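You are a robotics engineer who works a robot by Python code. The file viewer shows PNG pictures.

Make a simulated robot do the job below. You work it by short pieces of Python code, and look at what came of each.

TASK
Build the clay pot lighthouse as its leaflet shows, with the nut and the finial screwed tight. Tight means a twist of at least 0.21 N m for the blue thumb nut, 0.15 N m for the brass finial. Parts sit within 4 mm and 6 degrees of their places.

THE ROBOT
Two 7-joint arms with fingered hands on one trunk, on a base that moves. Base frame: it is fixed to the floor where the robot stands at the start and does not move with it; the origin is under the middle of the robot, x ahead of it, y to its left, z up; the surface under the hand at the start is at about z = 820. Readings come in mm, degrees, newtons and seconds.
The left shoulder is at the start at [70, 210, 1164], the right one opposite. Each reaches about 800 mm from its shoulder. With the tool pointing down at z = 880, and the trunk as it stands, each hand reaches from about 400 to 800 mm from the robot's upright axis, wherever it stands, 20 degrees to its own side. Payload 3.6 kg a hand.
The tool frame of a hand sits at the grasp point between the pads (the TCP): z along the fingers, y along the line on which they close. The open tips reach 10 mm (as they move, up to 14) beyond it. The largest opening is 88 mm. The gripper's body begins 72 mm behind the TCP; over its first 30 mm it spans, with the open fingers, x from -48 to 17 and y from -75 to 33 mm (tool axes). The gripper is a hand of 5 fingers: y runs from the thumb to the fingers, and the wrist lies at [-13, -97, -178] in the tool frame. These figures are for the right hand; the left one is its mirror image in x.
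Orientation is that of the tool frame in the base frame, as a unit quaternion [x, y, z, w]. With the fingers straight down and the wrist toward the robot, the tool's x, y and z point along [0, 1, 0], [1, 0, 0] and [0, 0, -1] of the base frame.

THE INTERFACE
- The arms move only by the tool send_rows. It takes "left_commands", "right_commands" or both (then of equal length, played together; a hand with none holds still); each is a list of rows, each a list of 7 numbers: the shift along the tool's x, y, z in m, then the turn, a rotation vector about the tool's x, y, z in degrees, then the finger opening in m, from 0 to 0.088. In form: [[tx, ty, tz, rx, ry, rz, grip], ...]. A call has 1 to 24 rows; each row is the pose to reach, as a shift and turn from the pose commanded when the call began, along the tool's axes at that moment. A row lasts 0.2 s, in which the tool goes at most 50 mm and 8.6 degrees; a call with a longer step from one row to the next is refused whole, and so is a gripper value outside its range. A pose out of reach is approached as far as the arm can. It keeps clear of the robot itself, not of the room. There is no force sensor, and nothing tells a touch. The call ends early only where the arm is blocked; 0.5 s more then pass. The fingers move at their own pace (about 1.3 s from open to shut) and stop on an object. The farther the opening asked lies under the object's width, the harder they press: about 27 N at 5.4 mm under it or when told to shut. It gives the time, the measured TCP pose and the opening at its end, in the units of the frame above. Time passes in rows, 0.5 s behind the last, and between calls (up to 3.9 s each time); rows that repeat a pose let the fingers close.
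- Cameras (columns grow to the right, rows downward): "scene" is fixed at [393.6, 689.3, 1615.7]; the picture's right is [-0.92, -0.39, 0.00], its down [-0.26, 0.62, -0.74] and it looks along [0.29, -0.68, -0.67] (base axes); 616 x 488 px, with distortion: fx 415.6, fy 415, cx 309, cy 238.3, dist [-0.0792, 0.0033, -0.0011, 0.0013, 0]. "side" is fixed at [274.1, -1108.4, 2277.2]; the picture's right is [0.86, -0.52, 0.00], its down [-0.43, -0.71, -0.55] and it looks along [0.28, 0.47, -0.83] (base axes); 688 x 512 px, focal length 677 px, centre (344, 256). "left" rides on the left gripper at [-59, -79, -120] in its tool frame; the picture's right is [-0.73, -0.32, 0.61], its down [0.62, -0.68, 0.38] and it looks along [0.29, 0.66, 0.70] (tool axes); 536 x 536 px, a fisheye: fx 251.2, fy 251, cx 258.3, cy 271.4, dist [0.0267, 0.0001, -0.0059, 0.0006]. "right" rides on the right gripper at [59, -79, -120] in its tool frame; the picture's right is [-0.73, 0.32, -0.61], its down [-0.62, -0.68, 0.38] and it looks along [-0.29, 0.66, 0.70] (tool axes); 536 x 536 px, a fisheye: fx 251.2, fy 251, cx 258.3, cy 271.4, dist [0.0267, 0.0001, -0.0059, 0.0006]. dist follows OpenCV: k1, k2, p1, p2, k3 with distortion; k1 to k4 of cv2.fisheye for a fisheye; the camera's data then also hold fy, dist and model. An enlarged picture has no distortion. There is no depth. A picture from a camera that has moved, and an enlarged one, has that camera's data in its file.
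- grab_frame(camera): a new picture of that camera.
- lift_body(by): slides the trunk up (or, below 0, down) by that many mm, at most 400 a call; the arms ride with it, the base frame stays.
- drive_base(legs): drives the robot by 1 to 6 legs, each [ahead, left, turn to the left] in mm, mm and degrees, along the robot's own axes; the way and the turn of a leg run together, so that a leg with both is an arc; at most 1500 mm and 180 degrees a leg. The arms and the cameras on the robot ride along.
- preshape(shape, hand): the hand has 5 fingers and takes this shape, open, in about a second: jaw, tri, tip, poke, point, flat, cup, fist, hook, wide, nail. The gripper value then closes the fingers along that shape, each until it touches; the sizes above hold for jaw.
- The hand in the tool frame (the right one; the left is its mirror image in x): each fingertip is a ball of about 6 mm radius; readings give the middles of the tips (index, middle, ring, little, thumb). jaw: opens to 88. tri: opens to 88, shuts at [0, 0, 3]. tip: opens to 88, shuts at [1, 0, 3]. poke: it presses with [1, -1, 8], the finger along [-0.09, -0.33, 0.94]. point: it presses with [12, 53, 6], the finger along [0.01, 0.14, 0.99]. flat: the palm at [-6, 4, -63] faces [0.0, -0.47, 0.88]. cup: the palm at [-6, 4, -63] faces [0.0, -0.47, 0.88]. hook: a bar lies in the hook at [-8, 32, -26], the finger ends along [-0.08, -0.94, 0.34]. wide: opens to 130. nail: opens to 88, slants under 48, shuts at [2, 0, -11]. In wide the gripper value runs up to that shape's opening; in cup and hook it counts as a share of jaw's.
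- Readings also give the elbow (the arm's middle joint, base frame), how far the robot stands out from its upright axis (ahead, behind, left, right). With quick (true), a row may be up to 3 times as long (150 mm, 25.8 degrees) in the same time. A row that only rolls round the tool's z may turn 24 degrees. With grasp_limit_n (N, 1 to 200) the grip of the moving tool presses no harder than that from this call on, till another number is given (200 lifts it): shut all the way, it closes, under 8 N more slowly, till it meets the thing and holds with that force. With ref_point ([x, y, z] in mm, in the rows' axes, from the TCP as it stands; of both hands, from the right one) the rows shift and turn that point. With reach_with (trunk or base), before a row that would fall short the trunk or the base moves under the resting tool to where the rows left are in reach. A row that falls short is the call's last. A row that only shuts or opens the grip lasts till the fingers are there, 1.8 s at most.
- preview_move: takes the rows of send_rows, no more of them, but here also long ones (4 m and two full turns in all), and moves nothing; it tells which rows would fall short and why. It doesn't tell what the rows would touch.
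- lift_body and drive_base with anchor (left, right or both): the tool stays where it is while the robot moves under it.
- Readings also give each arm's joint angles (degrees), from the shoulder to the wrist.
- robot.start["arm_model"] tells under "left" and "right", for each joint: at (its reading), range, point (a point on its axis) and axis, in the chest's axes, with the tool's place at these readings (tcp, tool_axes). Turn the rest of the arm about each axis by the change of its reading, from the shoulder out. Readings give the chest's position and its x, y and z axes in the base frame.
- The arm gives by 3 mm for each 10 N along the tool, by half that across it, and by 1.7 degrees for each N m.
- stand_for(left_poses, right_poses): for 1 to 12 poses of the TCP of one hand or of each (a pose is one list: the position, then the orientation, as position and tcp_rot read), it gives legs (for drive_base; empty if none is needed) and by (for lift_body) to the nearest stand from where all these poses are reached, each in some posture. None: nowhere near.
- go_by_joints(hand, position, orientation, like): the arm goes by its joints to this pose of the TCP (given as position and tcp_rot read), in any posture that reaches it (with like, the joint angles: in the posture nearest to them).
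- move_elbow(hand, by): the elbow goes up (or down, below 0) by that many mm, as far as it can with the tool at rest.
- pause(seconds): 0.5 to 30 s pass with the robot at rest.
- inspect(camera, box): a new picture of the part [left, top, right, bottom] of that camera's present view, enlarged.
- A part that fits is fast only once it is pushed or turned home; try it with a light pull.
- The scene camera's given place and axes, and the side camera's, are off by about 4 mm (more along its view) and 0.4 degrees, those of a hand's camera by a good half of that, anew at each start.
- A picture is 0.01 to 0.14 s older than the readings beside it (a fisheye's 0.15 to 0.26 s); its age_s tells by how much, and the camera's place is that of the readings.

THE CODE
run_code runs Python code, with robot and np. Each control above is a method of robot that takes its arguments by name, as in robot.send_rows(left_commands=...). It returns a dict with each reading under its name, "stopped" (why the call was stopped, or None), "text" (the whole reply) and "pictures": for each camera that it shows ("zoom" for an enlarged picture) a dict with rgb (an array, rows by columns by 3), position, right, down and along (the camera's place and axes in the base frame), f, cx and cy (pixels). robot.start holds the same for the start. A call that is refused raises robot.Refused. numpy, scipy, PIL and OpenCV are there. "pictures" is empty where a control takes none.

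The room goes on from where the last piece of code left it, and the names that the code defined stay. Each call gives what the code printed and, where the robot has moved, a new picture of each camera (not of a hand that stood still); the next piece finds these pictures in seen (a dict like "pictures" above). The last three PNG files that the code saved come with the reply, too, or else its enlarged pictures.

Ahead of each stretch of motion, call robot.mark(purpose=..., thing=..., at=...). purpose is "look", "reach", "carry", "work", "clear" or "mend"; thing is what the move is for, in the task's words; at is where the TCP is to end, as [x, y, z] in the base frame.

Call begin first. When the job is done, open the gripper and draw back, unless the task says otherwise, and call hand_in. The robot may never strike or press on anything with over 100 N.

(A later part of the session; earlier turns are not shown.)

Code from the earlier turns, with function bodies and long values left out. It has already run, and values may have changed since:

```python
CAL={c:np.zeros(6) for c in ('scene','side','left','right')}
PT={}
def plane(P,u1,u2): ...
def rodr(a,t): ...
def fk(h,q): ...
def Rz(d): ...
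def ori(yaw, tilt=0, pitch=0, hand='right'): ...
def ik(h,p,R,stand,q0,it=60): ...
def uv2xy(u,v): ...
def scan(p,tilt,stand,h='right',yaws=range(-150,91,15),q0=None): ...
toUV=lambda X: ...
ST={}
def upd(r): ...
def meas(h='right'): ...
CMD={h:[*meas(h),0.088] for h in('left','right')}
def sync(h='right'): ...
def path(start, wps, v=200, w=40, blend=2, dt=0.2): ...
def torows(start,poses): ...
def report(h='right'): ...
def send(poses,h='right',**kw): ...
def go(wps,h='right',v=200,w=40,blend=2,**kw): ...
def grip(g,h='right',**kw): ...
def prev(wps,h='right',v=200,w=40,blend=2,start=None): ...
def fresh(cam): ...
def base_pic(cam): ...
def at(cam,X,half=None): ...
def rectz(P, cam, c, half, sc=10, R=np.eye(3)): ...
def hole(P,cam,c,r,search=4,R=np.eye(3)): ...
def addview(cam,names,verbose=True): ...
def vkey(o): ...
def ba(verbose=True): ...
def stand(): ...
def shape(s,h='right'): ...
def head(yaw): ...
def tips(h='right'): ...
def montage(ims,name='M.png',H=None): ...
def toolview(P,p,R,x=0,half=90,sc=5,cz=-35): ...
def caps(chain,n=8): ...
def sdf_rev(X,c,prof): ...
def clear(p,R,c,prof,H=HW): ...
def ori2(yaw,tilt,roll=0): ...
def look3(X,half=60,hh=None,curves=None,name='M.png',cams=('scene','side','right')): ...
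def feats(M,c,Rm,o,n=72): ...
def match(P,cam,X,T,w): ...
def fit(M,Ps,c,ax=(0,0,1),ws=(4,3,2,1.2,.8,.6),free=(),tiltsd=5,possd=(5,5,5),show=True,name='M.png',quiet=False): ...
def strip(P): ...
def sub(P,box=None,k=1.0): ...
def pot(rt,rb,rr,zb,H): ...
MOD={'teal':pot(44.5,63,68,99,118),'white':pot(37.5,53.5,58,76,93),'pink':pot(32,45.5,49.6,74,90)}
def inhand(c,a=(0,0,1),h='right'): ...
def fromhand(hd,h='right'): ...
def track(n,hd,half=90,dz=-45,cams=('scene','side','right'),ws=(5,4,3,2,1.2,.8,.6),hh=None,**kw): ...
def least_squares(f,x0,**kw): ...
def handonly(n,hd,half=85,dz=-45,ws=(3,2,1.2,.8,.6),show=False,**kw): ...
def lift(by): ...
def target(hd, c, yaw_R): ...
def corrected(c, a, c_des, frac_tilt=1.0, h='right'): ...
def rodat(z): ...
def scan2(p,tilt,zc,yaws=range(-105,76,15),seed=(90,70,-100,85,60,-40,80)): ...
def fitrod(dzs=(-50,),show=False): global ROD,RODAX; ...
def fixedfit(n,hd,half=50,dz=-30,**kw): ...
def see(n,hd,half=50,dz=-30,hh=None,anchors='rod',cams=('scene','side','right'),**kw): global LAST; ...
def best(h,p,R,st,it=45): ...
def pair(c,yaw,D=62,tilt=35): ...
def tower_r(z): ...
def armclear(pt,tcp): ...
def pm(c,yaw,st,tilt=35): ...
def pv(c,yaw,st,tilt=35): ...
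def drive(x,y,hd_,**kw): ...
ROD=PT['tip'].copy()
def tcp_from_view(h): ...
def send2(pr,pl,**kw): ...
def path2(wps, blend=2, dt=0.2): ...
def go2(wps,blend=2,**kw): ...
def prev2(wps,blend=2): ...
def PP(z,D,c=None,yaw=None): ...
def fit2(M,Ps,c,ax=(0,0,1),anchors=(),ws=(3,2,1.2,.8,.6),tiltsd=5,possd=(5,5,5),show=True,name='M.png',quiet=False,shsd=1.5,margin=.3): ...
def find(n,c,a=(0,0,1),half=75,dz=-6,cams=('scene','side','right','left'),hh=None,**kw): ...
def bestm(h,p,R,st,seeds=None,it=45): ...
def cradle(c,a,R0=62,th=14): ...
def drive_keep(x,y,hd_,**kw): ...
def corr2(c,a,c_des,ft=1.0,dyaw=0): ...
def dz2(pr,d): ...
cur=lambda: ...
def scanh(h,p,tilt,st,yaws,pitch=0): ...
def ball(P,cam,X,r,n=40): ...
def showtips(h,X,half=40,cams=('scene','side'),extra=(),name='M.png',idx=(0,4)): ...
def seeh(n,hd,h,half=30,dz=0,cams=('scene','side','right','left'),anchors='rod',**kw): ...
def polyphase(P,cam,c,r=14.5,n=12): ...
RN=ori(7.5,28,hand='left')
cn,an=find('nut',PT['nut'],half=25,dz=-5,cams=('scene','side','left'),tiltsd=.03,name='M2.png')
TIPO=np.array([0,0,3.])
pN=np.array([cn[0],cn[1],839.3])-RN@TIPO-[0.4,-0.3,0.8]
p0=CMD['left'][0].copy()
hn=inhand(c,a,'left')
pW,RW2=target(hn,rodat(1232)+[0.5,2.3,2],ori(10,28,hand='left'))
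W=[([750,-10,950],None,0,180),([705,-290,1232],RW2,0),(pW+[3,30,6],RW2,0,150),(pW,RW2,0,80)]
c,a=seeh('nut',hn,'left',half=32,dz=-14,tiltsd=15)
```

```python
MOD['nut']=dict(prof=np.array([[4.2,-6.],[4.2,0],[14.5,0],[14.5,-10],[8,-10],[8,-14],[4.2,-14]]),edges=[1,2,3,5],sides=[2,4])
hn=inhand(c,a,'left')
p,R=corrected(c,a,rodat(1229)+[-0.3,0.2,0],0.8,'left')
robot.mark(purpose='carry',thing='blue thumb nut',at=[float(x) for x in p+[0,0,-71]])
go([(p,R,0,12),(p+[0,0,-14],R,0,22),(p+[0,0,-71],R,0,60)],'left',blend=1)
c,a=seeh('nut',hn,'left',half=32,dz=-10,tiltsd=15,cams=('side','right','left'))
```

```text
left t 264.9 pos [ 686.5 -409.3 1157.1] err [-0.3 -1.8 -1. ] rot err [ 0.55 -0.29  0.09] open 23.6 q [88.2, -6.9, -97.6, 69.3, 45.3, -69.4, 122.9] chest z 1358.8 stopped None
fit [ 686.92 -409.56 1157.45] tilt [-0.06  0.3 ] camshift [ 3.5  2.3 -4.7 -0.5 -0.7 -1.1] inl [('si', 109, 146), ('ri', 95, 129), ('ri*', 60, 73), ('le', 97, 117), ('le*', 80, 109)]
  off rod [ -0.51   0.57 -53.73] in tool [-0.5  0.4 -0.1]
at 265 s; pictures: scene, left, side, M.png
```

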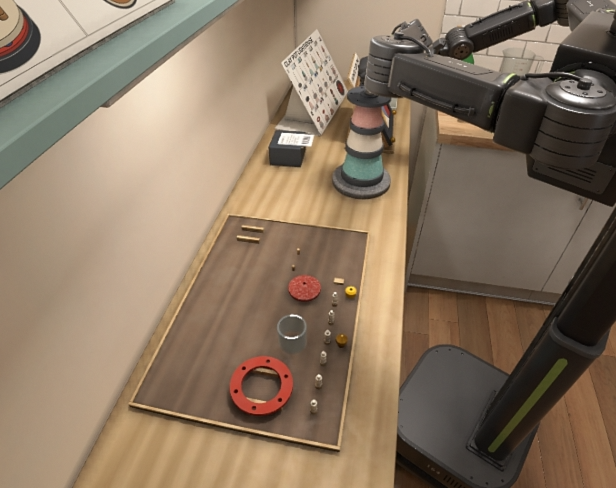

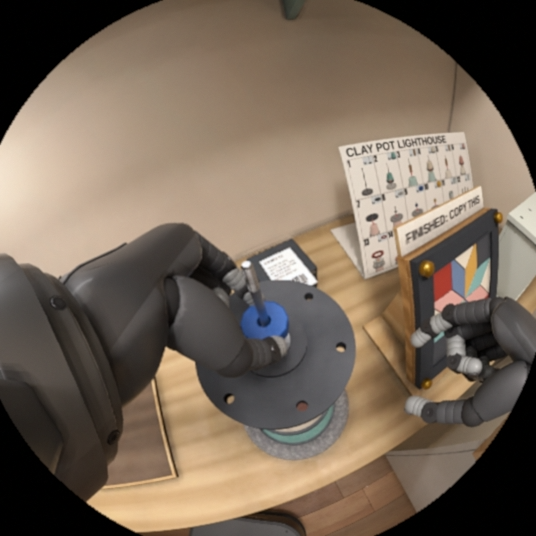

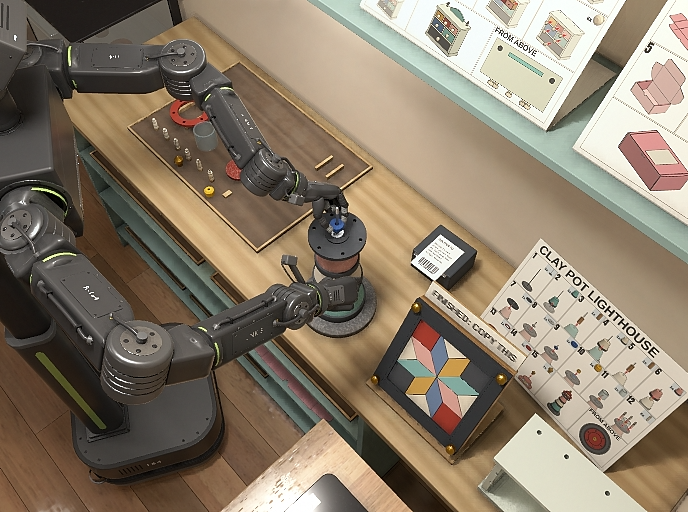

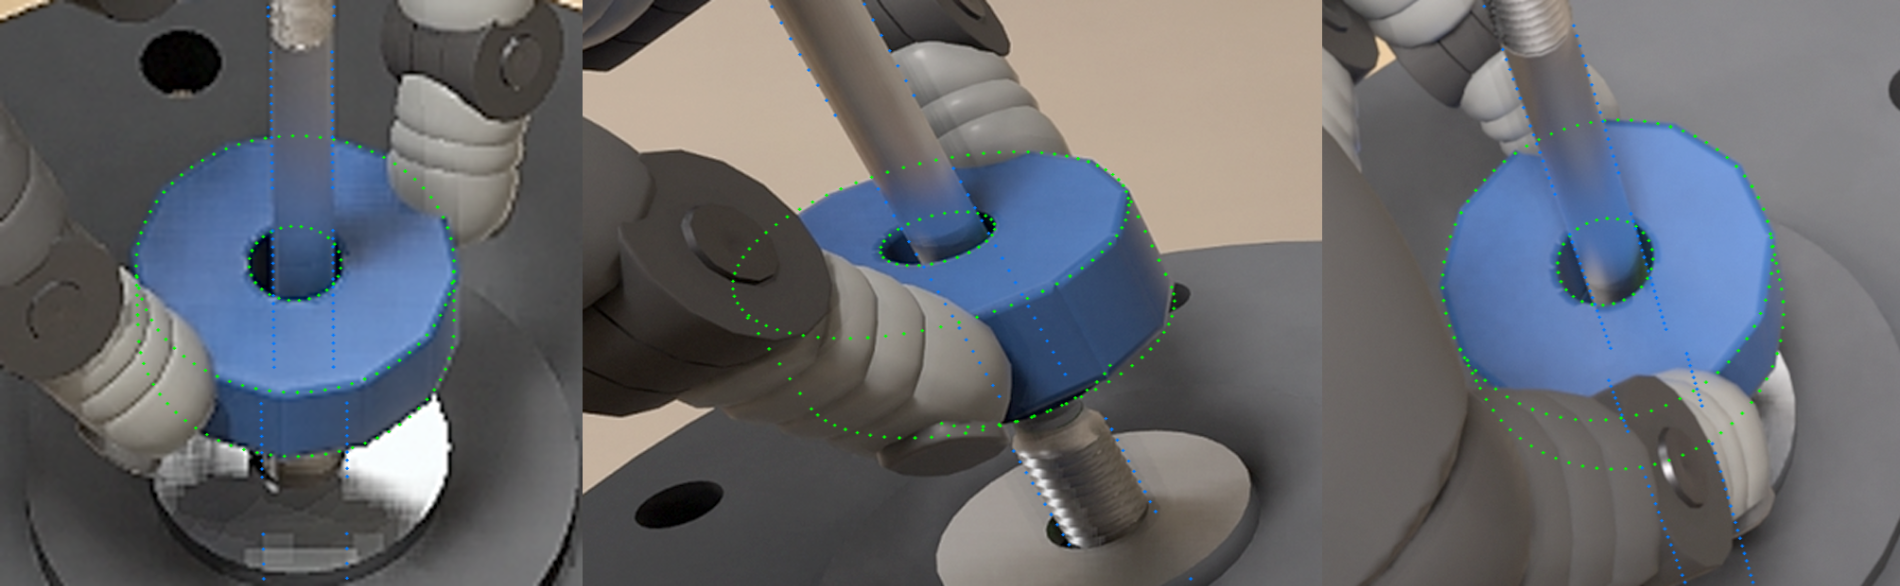

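```python
hn=inhand(c,a,'left')
p,R=corrected(c,a,rodat(1156),0.5,'left')
robot.mark(purpose='work',thing='blue thumb nut',at=[float(x) for x in p+[0,0,-6]])
go([(p,R,0,8),(p+[0,0,-6],R,0,10)],'left',blend=1)
c,a=seeh('nut',hn,'left',half=32,dz=-10,tiltsd=15,cams=('side','right','left')); print(ST['left_fingertips'])
```

```text
left t 266.5 pos [ 688.1 -409.1 1149.5] err [ 0.8 -1.1 -1.1] rot err [ 0.39 -0.16  0.05] open 23.6 q [86.0, -6.8, -94.9, 69.0, 42.7, -70.6, 121.2] chest z 1352.7 stopped None
fit [ 687.36 -410.3  1150.62] tilt [-0.08  0.6 ] camshift [ 1.2  0.9 -0.2 -0.9 -0.5 -0.2] inl [('si', 105, 146), ('ri', 96, 129), ('ri*', 56, 71), ('le', 99, 116), ('le*', 73, 101)]
  off rod [ -0.07  -0.17 -60.56] in tool [-1.5 -0.9 -0.5]
[[0.5, 16.9, 2.8], [6.7, -2.5, -50.2], [20.9, -4.0, -54.1], [30.4, -4.8, -59.6], [1.3, -18.5, 1.2]]
at 267 s; pictures: scene, left, side, M.png
```

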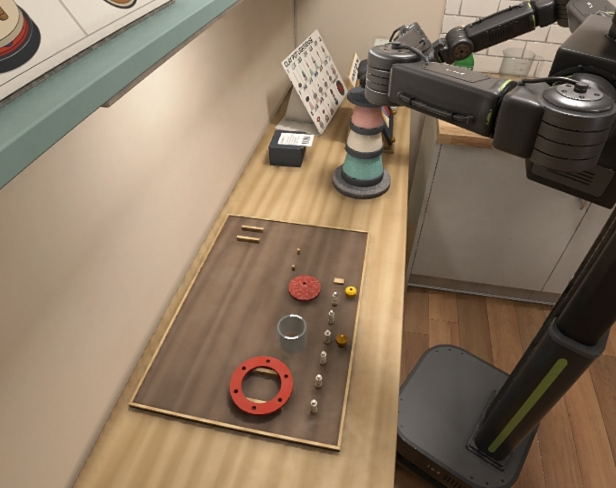

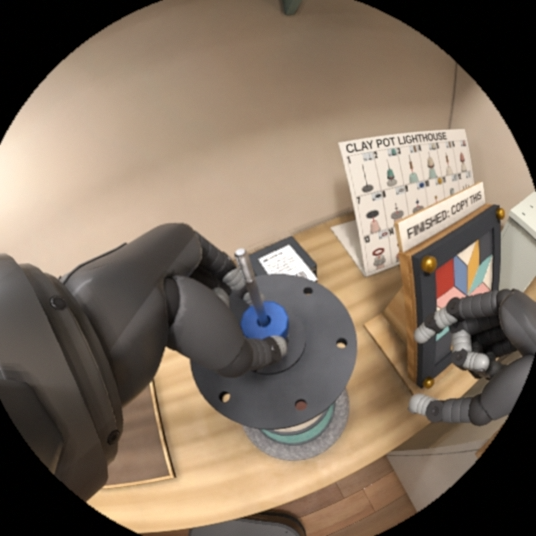

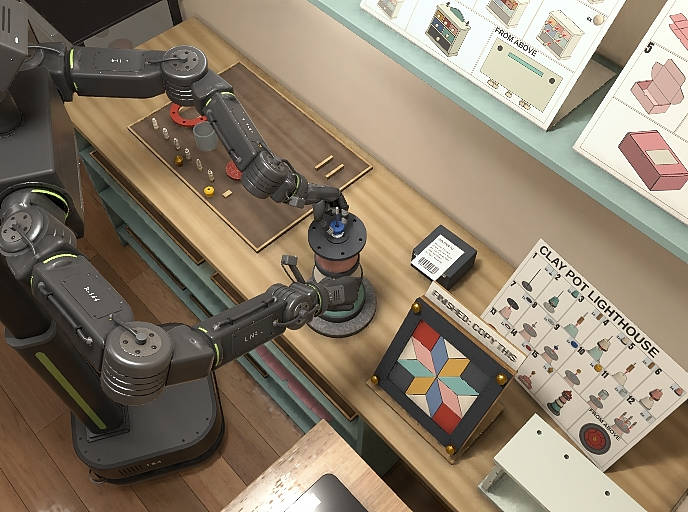

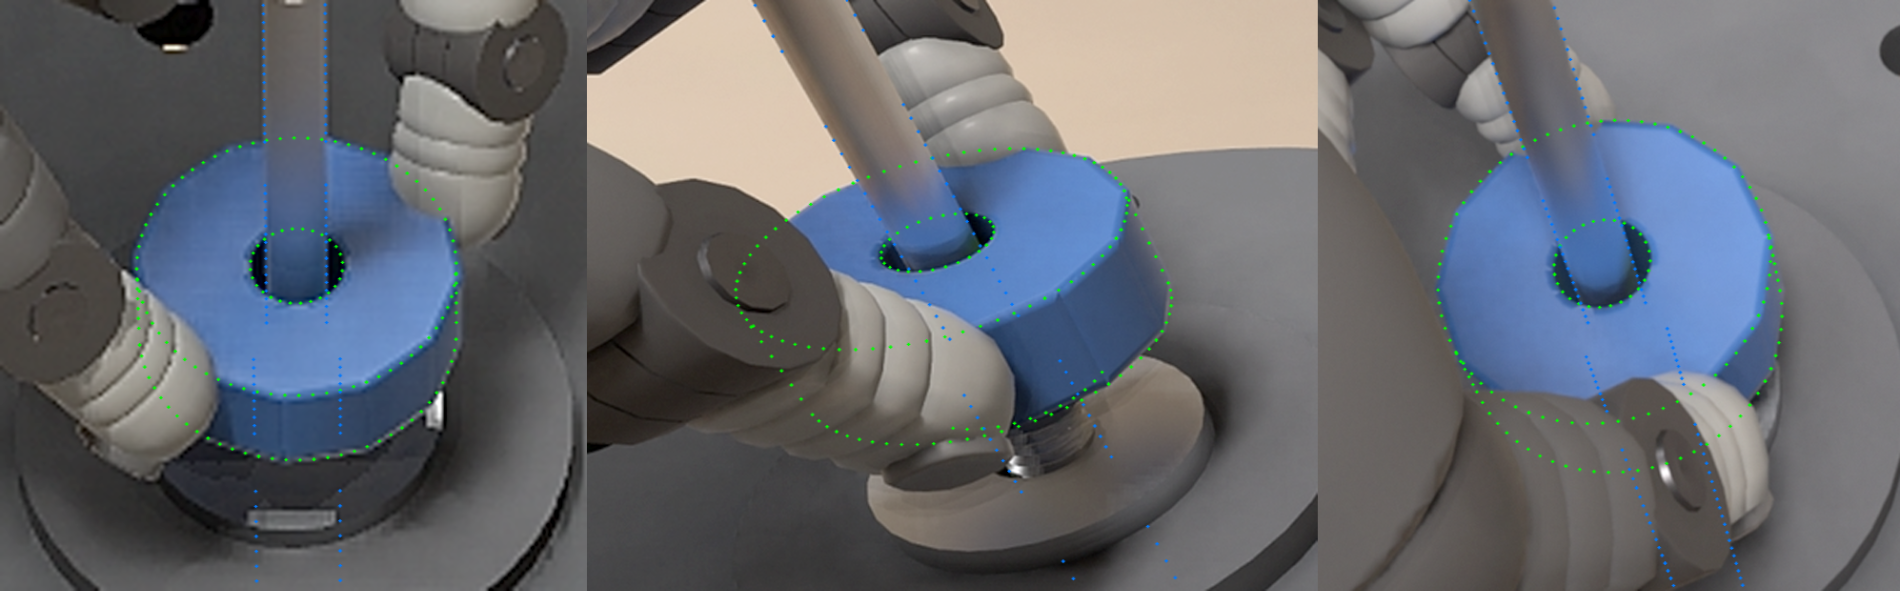

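```python
hn=inhand(c,a,'left')
p,R=CMD['left'][0].copy(),CMD['left'][1]
go([(p+[0,0,-4],R,0,10)],'left',blend=1)
c,a=seeh('nut',hn,'left',half=32,dz=-10,tiltsd=15,cams=('side','right','left')); print(ST['left_fingertips'])
```

```text
left t 267.5 pos [ 686.9 -409.6 1146.1] err [-0.4 -1.6 -0.5] rot err [ 0.4  -0.32  0.09] open 23.6 q [85.6, -6.8, -95.1, 68.8, 42.3, -70.3, 121.3] chest z 1352.7 stopped None
fit [ 687.4  -410.14 1146.91] tilt [-0.07 -0.63] camshift [ 2.   0.9 -1.1  0.1 -0.3  2.1] inl [('si', 102, 147), ('ri', 91, 125), ('ri*', 51, 62), ('le', 96, 111), ('le*', 78, 95)]
  off rod [-3.000e-02 -1.000e-02 -6.428e+01] in tool [-0.9  0.4 -0.4]
[[0.5, 16.9, 2.8], [6.7, -2.5, -50.2], [20.9, -4.0, -54.1], [30.4, -4.8, -59.6], [0.5, -19.4, 1.5]]
at 267 s; pictures: scene, left, side, M.png
```

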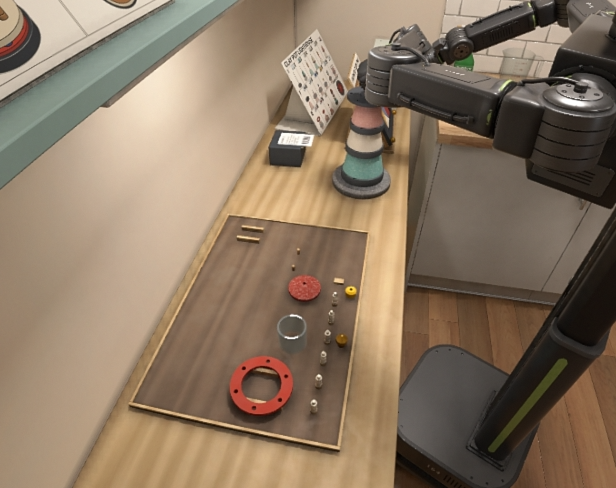

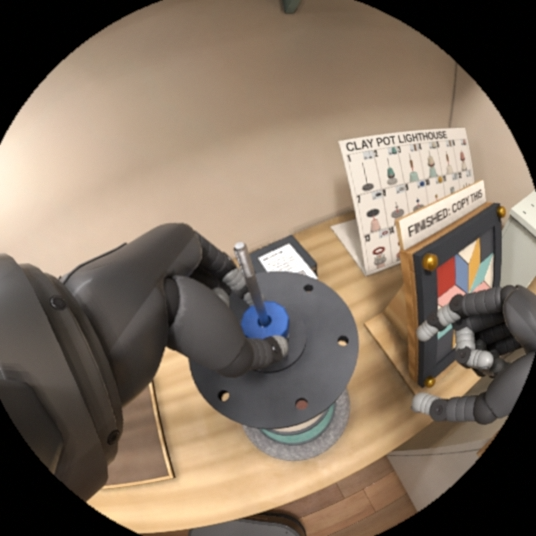

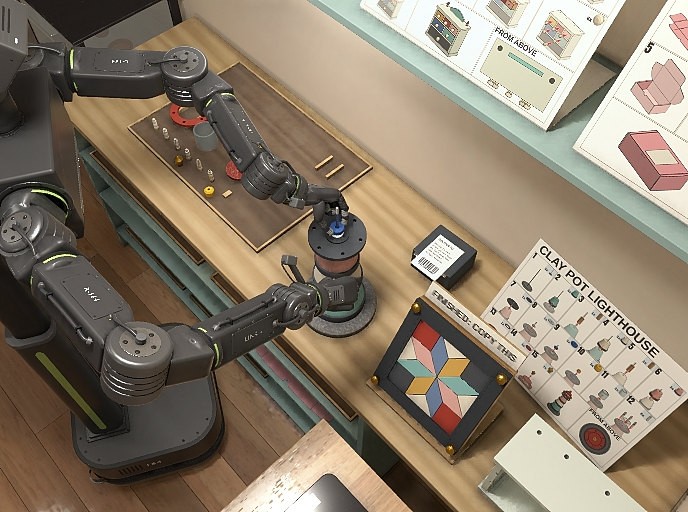

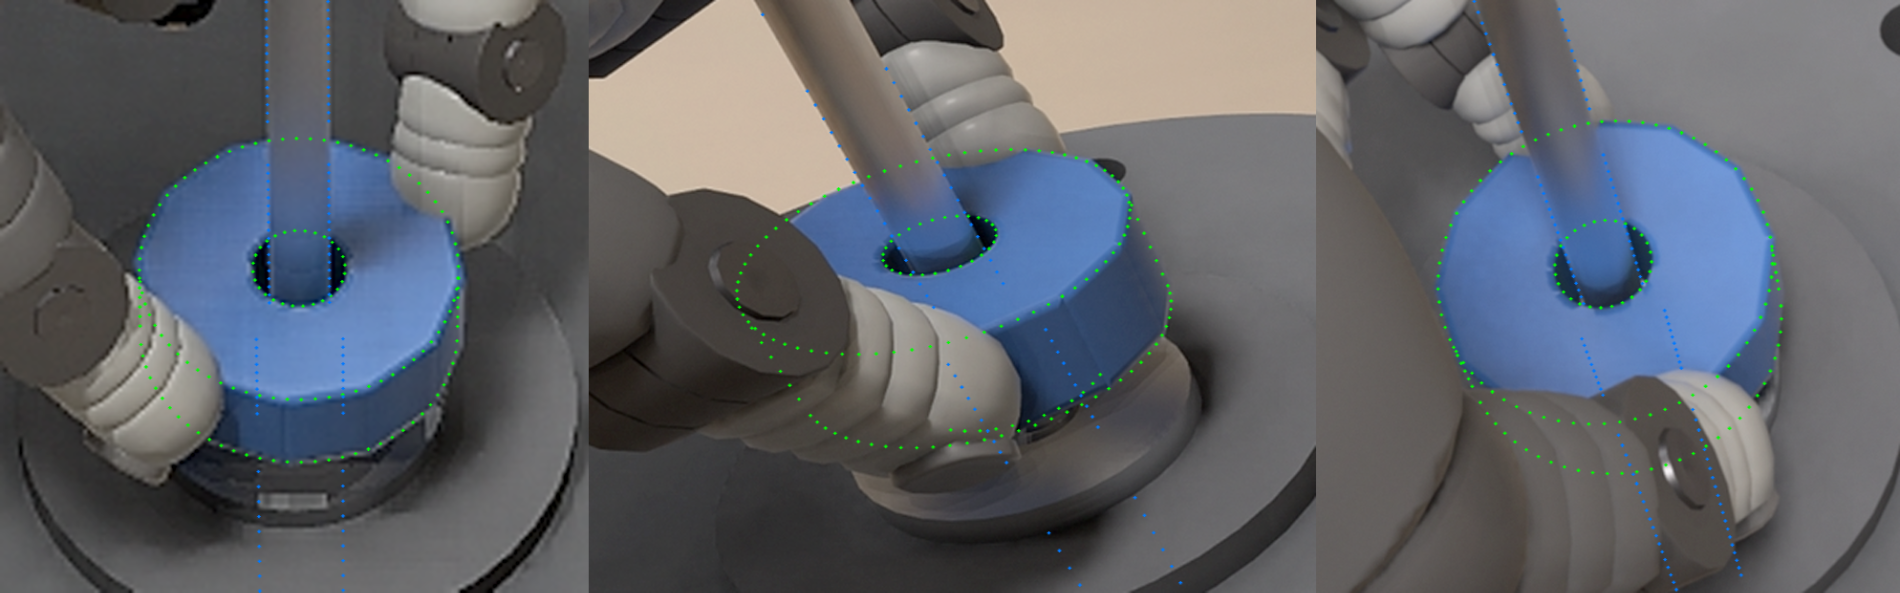

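```python
hn=inhand(c,a,'left')
p,R=CMD['left'][0].copy(),CMD['left'][1]
go([(p+[0,0,-3],R,0,10)],'left',blend=1)
c,a=seeh('nut',hn,'left',half=32,dz=-10,tiltsd=15,cams=('side','right','left')); print(ST['left_fingertips'])
```

```text
left t 268.4 pos [ 686.8 -409.6 1143.7] err [-0.5 -1.6  0.1] rot err [ 0.2  -0.04 -0.06] open 23.7 q [85.3, -6.7, -94.9, 68.6, 42.4, -69.9, 121.1] chest z 1353.2 stopped None
fit [ 687.43 -410.14 1146.94] tilt [-0.19 -0.96] camshift [ 1.9  1.4 -0.7  0.9  0.1 -0.1] inl [('si', 101, 147), ('ri', 87, 129), ('ri*', 49, 61), ('le', 96, 113), ('le*', 74, 89)]
  off rod [-0.000e+00 -1.000e-02 -6.425e+01] in tool [-2.1  0.5 -2.5]
[[-0.2, 16.4, 2.8], [6.7, -2.5, -50.2], [20.9, -4.0, -54.1], [30.4, -4.8, -59.6], [-0.8, -19.1, 1.3]]
at 268 s; pictures: scene, side, M.png
```

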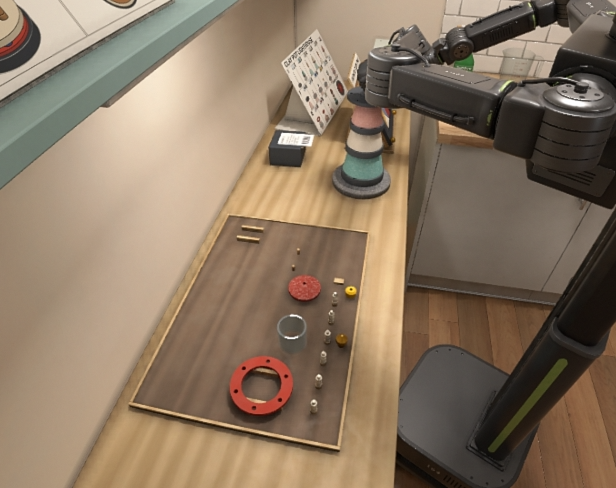

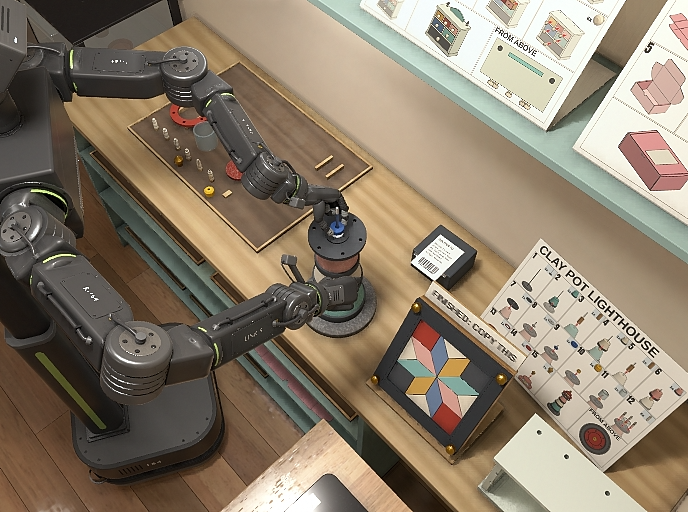

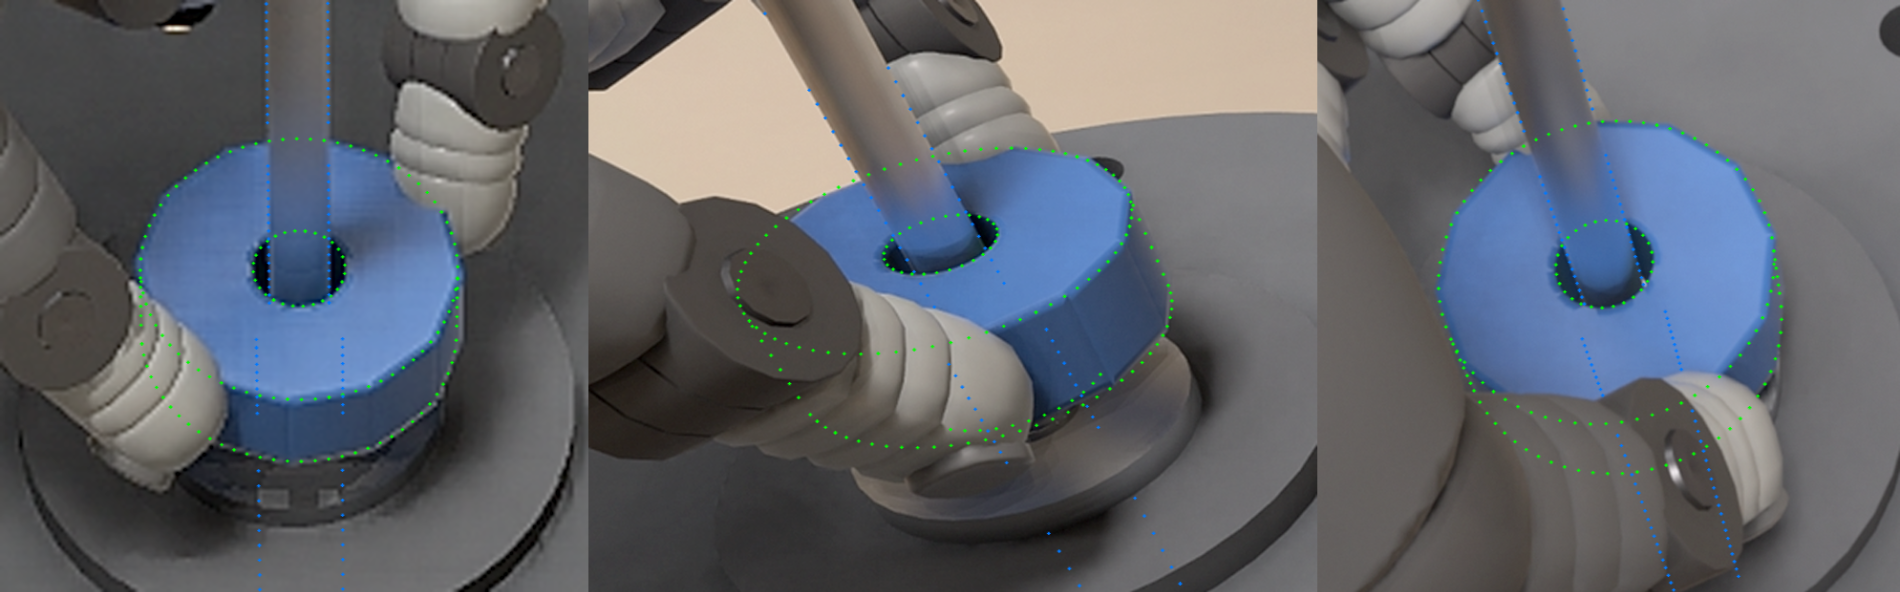

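```python
def sweep(h,p,tilt,st,q0,y0,step,pitch=0,mmin=4):
    q=np.array(q0,float); y=y0; last=None
    for k in range(40):
        q2,err,mg,pt=ik(h,p,ori(y,tilt,pitch,hand=h),st,q,40)
        if err>1.5 or mg<mmin or q2[3]<12: break
        q=q2; last=y; y+=step
    return last
st=stand(); pS=rodat(1141)
for h in('left','right'):
    for zc in (1250,1353):
        out=''
        for tl in (24,28,35,45,58):
            q0,err,mg,_=ik(h,pS,ori(-20,tl,hand=h),st[:3]+(zc,),ST[h+'_joint angles'],80)
            out+='  t%d:[%s,%s]'%(tl,sweep(h,pS,tl,st[:3]+(zc,),q0,-20,-5),sweep(h,pS,tl,st[:3]+(zc,),q0,-20,5))
        print(h,zc,out)
```

```text
left 1250   t24:[-65,20]  t28:[-60,25]  t35:[-60,30]  t45:[-55,30]  t58:[-55,15]
left 1353   t24:[-65,20]  t28:[-60,25]  t35:[-60,30]  t45:[-55,20]  t58:[-50,30]
right 1250   t24:[-85,40]  t28:[-85,35]  t35:[-75,30]  t45:[-70,25]  t58:[-65,15]
right 1353   t24:[-75,45]  t28:[-70,40]  t35:[-70,35]  t45:[-65,25]  t58:[-110,15]
at 268 s; pictures: none, as the robot has not moved
```

```python
def turn_poses(p,R,cen,dyaw,dz=0,g=0.,w=42,ease=True,tilt_to=None):
    n=int(np.ceil(abs(dyaw)/(w*.2)))+(1 if ease else 0)
    wts=np.ones(n); 
    if ease: wts[0]=wts[-1]=.5
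    s=np.cumsum(wts)/wts.sum(); out=[]
    for f in s:
        Rm=Rz(dyaw*f); out.append((np.array([cen[0],cen[1],0])+Rm@(p-[cen[0],cen[1],0])+[0,0,dz*f],Rm@R,g))
    return out
p,R=CMD['left'][0].copy(),CMD['left'][1].copy()
robot.mark(purpose='work',thing='blue thumb nut',at=[float(x) for x in p])
NZ=[(0,c[2])]
send(turn_poses(p,R,p+[0,0.3,0],-68,dz=0.5),'left')
c,a=find('nut',rodat(1146.5),(0,0,1),half=32,dz=-10,tiltsd=3,cams=('side','right','left'),anchors=[(MOD['rod'],ROD)]); print(c-ROD,ST['left_fingertips'])
Ps=find.Ps; print(polyphase(Ps[0],'side',c))
```

```text
left t 271.1 pos [ 688.1 -411.1 1143.7] err [ 1.1 -3.3 -0.4] rot err [ 0.17 -0.22 -0.03] open 23.0 q [79.2, -7.4, -77.4, 37.8, 100.9, -52.6, 1.0] chest z 1354.5 stopped None
fit [ 687.36 -410.19 1146.78] tilt [-1.36 -0.67] camshift [ 1.  -0.1 -1.2 -0.1  0.8 -0.1] inl [('si', 116, 146), ('ri', 104, 149), ('ri*', 51, 57), ('le', 92, 109), ('le*', 67, 92)]
[-7.48091304e-02 -6.28066646e-02 -6.44037357e+01] [[0.5, 17.1, 3.1], [6.7, -2.5, -50.2], [20.9, -4.0, -54.1], [30.4, -4.8, -59.6], [0.3, -19.6, 2.9]]
(np.float64(-12.9060699278289), np.float64(0.08872567708058161))
at 271 s; pictures: scene, left, side, M.png
```

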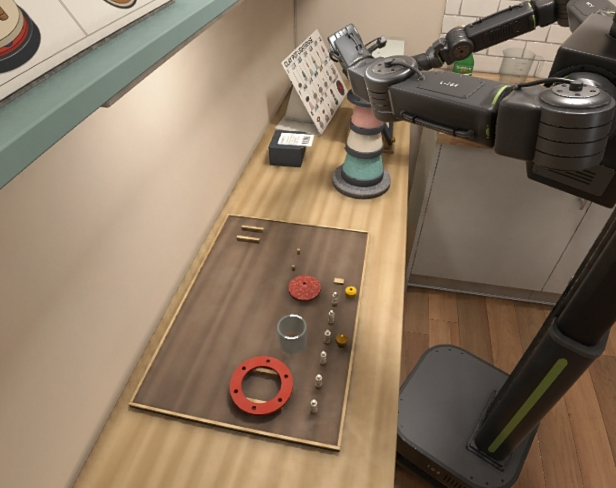

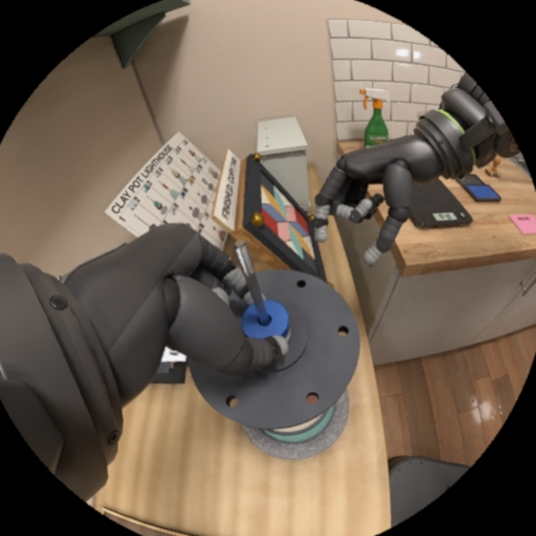

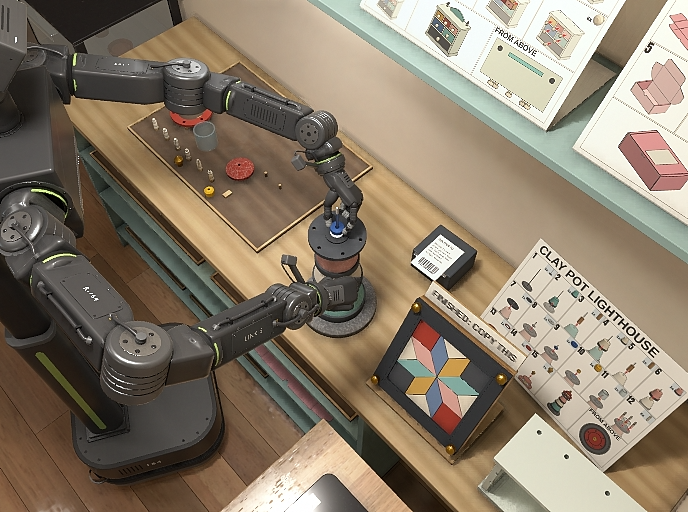

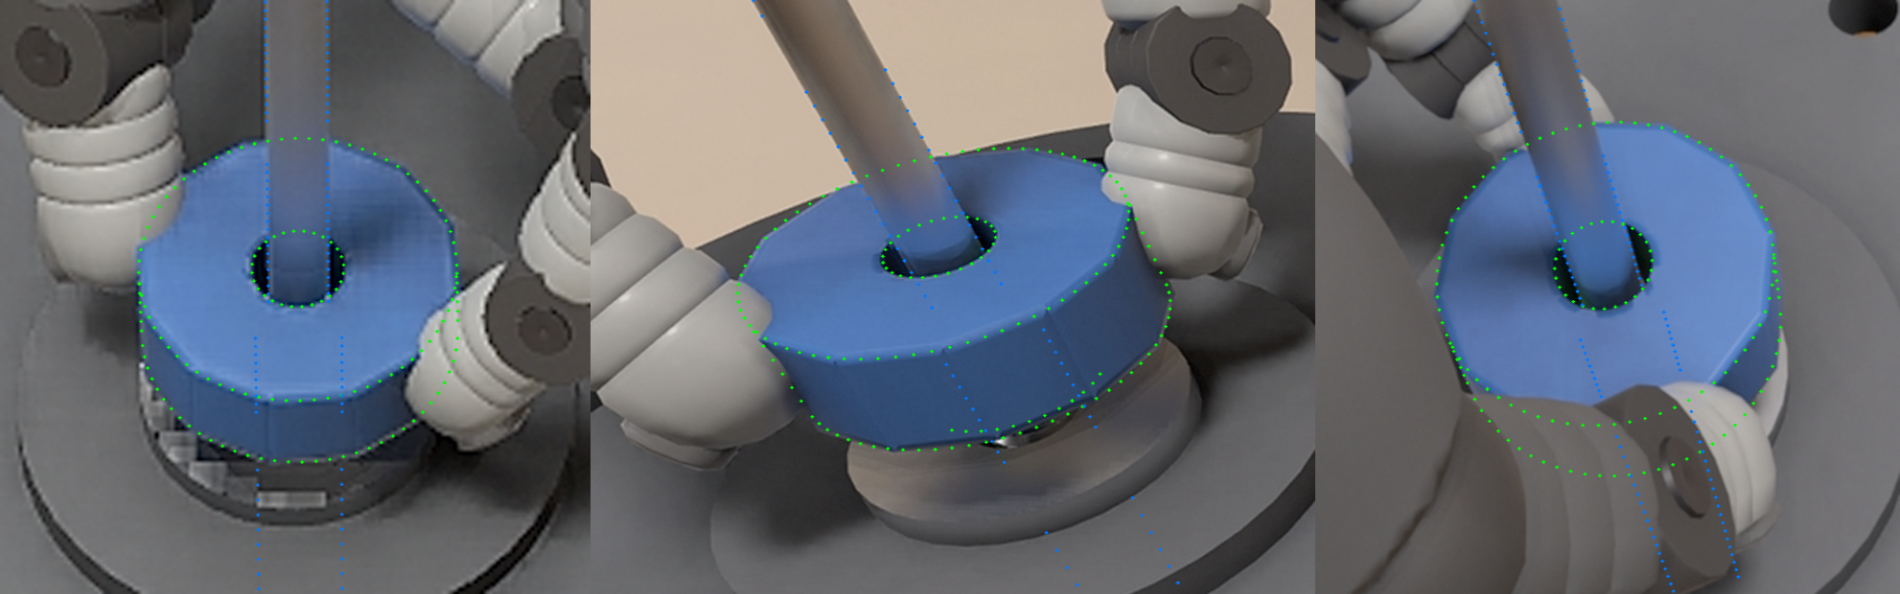

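```python
TN=25
def nutpose(yaw,ztop,h='right',off=np.zeros(3),tilt=None):
    R=ori(yaw,TN if tilt is None else tilt,hand=h); return rodat(ztop-5)-R@np.array([0,-0.7,2.8])+off,R
OFFR=np.array([1.2,0.2,1.0])
pl,Rl=CMD['left'][0].copy(),CMD['left'][1].copy(); pr,Rr=CMD['right'][0].copy(),CMD['right'][1].copy()
Y0=38
pg,Rg=nutpose(Y0,1146.8,off=OFFR); hl=head(-58)
robot.mark(purpose='reach',thing='blue thumb nut',at=[float(x) for x in pg])
W2=[(0.6,{'left':(pl+[0,0,1],Rl),'right':(pr+[0,0,12],Rr)},40),
    (0.6,{'left':(pl+hl*45+[0,0,10],Rl),'right':(rodat(1150)-head(-12)*100,ori(-12,36))},40),
    (1.3,{'left':(np.array([770,-275,1125.]),ori(-28,38,hand='left')),'right':(pg-head(Y0)*35+[0,0,6],Rg)},40),
    (0.7,{'left':(np.array([770,-275,1125.]),ori(-28,38,hand='left')),'right':(pg,Rg)},40)]
prev2(W2); go2(W2)
showtips('right',rodat(1142),40,('side','left','right','scene'))
print(tips('right')[[0,4]].mean(0)-rodat(1141.8),ST['right_fingertips'])
```

```text
18 rows every row is in reach
left fingertips at the last pose, as now bent (base frame): [[784.0, -286.0, 1122.0], [786.0, -244.0, 1160.0], [790.0, -231.0, 1155.0], [794.0, -221.0, 1152.0], [753.0, -269.0, 1123.0]]
right fingertips at the last pose, as now bent (base frame): [[707.0, -394.0, 1142.0], [700.0, -431.0, 1178.0], [708.0, -445.0, 1178.0], [714.0, -454.0, 1178.0], [667.0, -425.0, 1142.0]]
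right t 275.8 pos [ 689.3 -410.3 1144.9] err [-0.6  0.1 -0.4] rot err [ 0.35  0.08 -0.48] open 39.0 q [86.8, 38.8, -94.7, 58.8, 133.7, -65.5, -36.2] chest z 1354.6 stopped None
left t 275.8 pos [ 769.6 -277.3 1123.7] err [-0.4 -2.3 -1.3] rot err [ 0.38 -0.14 -0.28] open 40.4 q [80.1, 22.7, -91.2, 69.7, 90.0, -31.6, 43.0] chest z 1354.6 stopped None
[ 0.82138114  0.631435   -0.05970827] [[0.0, 26.4, 3.2], [-6.8, -4.2, -39.6], [-21.0, -5.8, -46.3], [-30.9, -7.2, -52.0], [-0.4, -27.1, 3.6]]
at 276 s; pictures: scene, right, left, side, M.png
```

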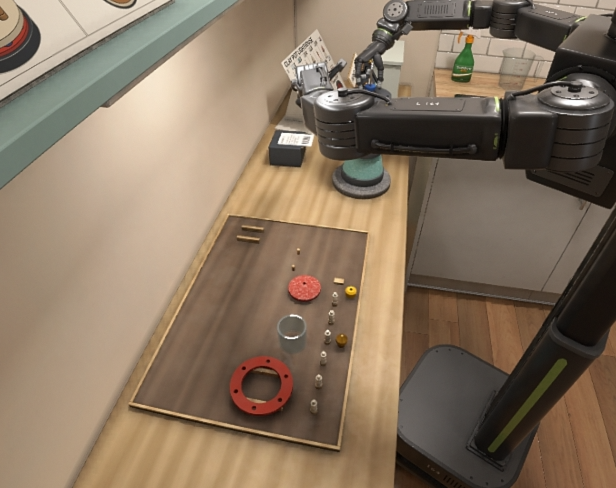

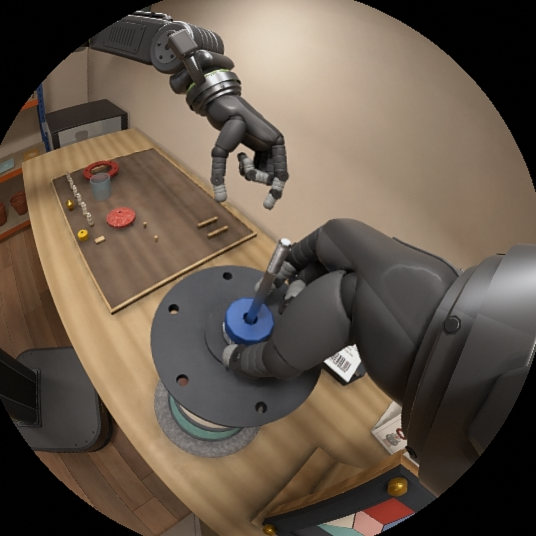

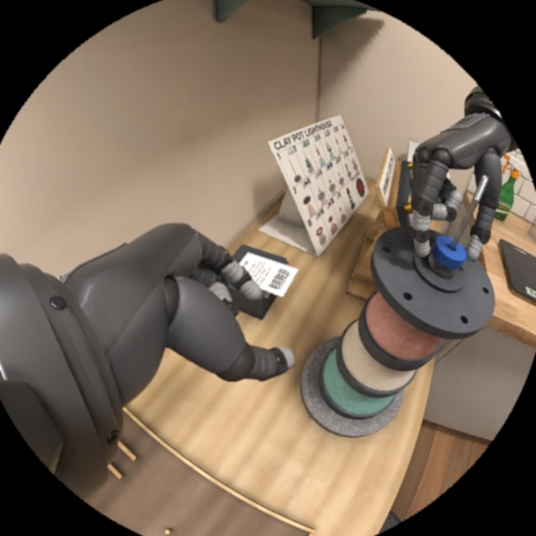

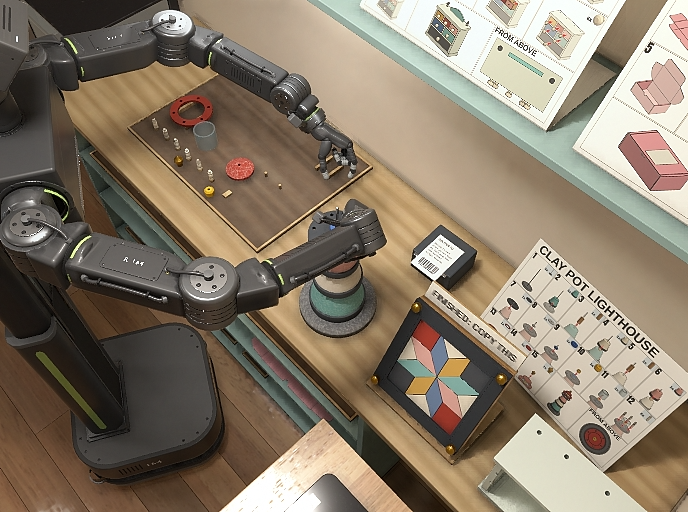

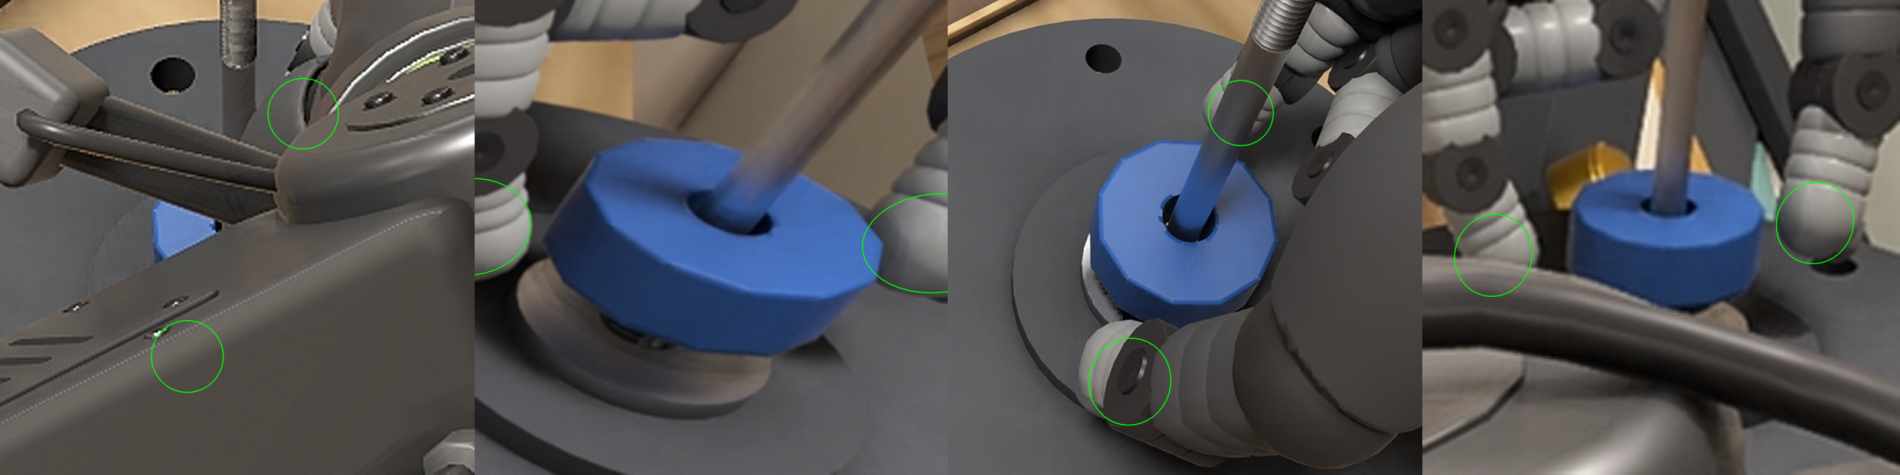

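```python
OFFR=OFFR+[-0.7,-0.5,0]
Y1=-72
def ramp(n):
    w=np.ones(n); w[0]=w[-1]=.5; return np.cumsum(w)/w.sum()
def stroke(z0,z1,y0=None,y1=None,g=21,lim=14,release=True,w=42,h='right',pose=None,hold=0,go_=39):
    y0=Y0 if y0 is None else y0; y1=Y1 if y1 is None else y1; pose=pose or (lambda y,z:nutpose(y,z,off=OFFR))
    n=int(np.ceil(abs(y1-y0)/(w*.2)))+1
    rows=[(CMD[h][0],CMD[h][1],g/1000)]*(1+hold)+[pose(y0+(y1-y0)*f,z0+(z1-z0)*f)+(g/1000,) for f in ramp(n)]
    if release: rows+=[rows[-1],rows[-1][:2]+(go_/1000,)]
    return send(rows,h,grasp_limit_n=lim)
def back(z0,z1,y0=None,y1=None,h='right',pose=None,go_=39):
    y0=Y1 if y0 is None else y0; y1=Y0 if y1 is None else y1; pose=pose or (lambda y,z:nutpose(y,z,off=OFFR))
    n=int(np.ceil(abs(y1-y0)/8.4))+1
    return send([pose(y0+(y1-y0)*f,z0+(z1-z0)*f)+(go_/1000,) for f in ramp(n)],h)
def seenut(z,cams=('scene','side','right','left'),**kw):
    c,a=find('nut',rodat(z),(0,0,1),half=32,dz=-10,tiltsd=.3,cams=cams,anchors=[(MOD['rod'],ROD)],**kw)
    print('nut',(c-rodat(0)).round(2),'phase',[(P['cam'],np.round(polyphase(P,P['cam'],c),2).tolist()) for P in find.Ps if P['cam'] in('side','right')]); return c
robot.mark(purpose='work',thing='blue thumb nut',at=[float(x) for x in nutpose(Y1,1146)[0]])
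stroke(1146.8,1145.8,release=False)
print(ST['right_fingertips'])
c=seenut(1146.4)
```

```text
right t 280.2 pos [ 685.1 -411.2 1144.4] err [-1.9  0.3  0.1] rot err [ 0.51  0.05 -0.09] open 23.8 q [103.7, 38.1, -117.4, 105.6, 50.4, -75.9, 144.0] chest z 1354.4 stopped None
[[0.2, 16.8, 3.3], [-7.8, -2.1, -49.5], [-20.8, -4.8, -55.0], [-31.2, -5.1, -58.8], [0.5, -18.9, 2.2]]
fit [ 687.5  -410.58 1146.66] tilt [-0.21 -0.02] camshift [ 0.3 -1.2 -1.7 -0.9 -0.1  0.7] inl [('sc', 68, 167), ('si', 25, 76), ('ri', 85, 113), ('ri*', 85, 107), ('le', 103, 131), ('le*', 51, 71)]
nut [ 7.00000e-02 -4.50000e-01  1.14666e+03] phase [('side', [4.8, 0.04]), ('right', [2.08, 0.07])]
at 280 s; pictures: scene, right, side, M.png
```

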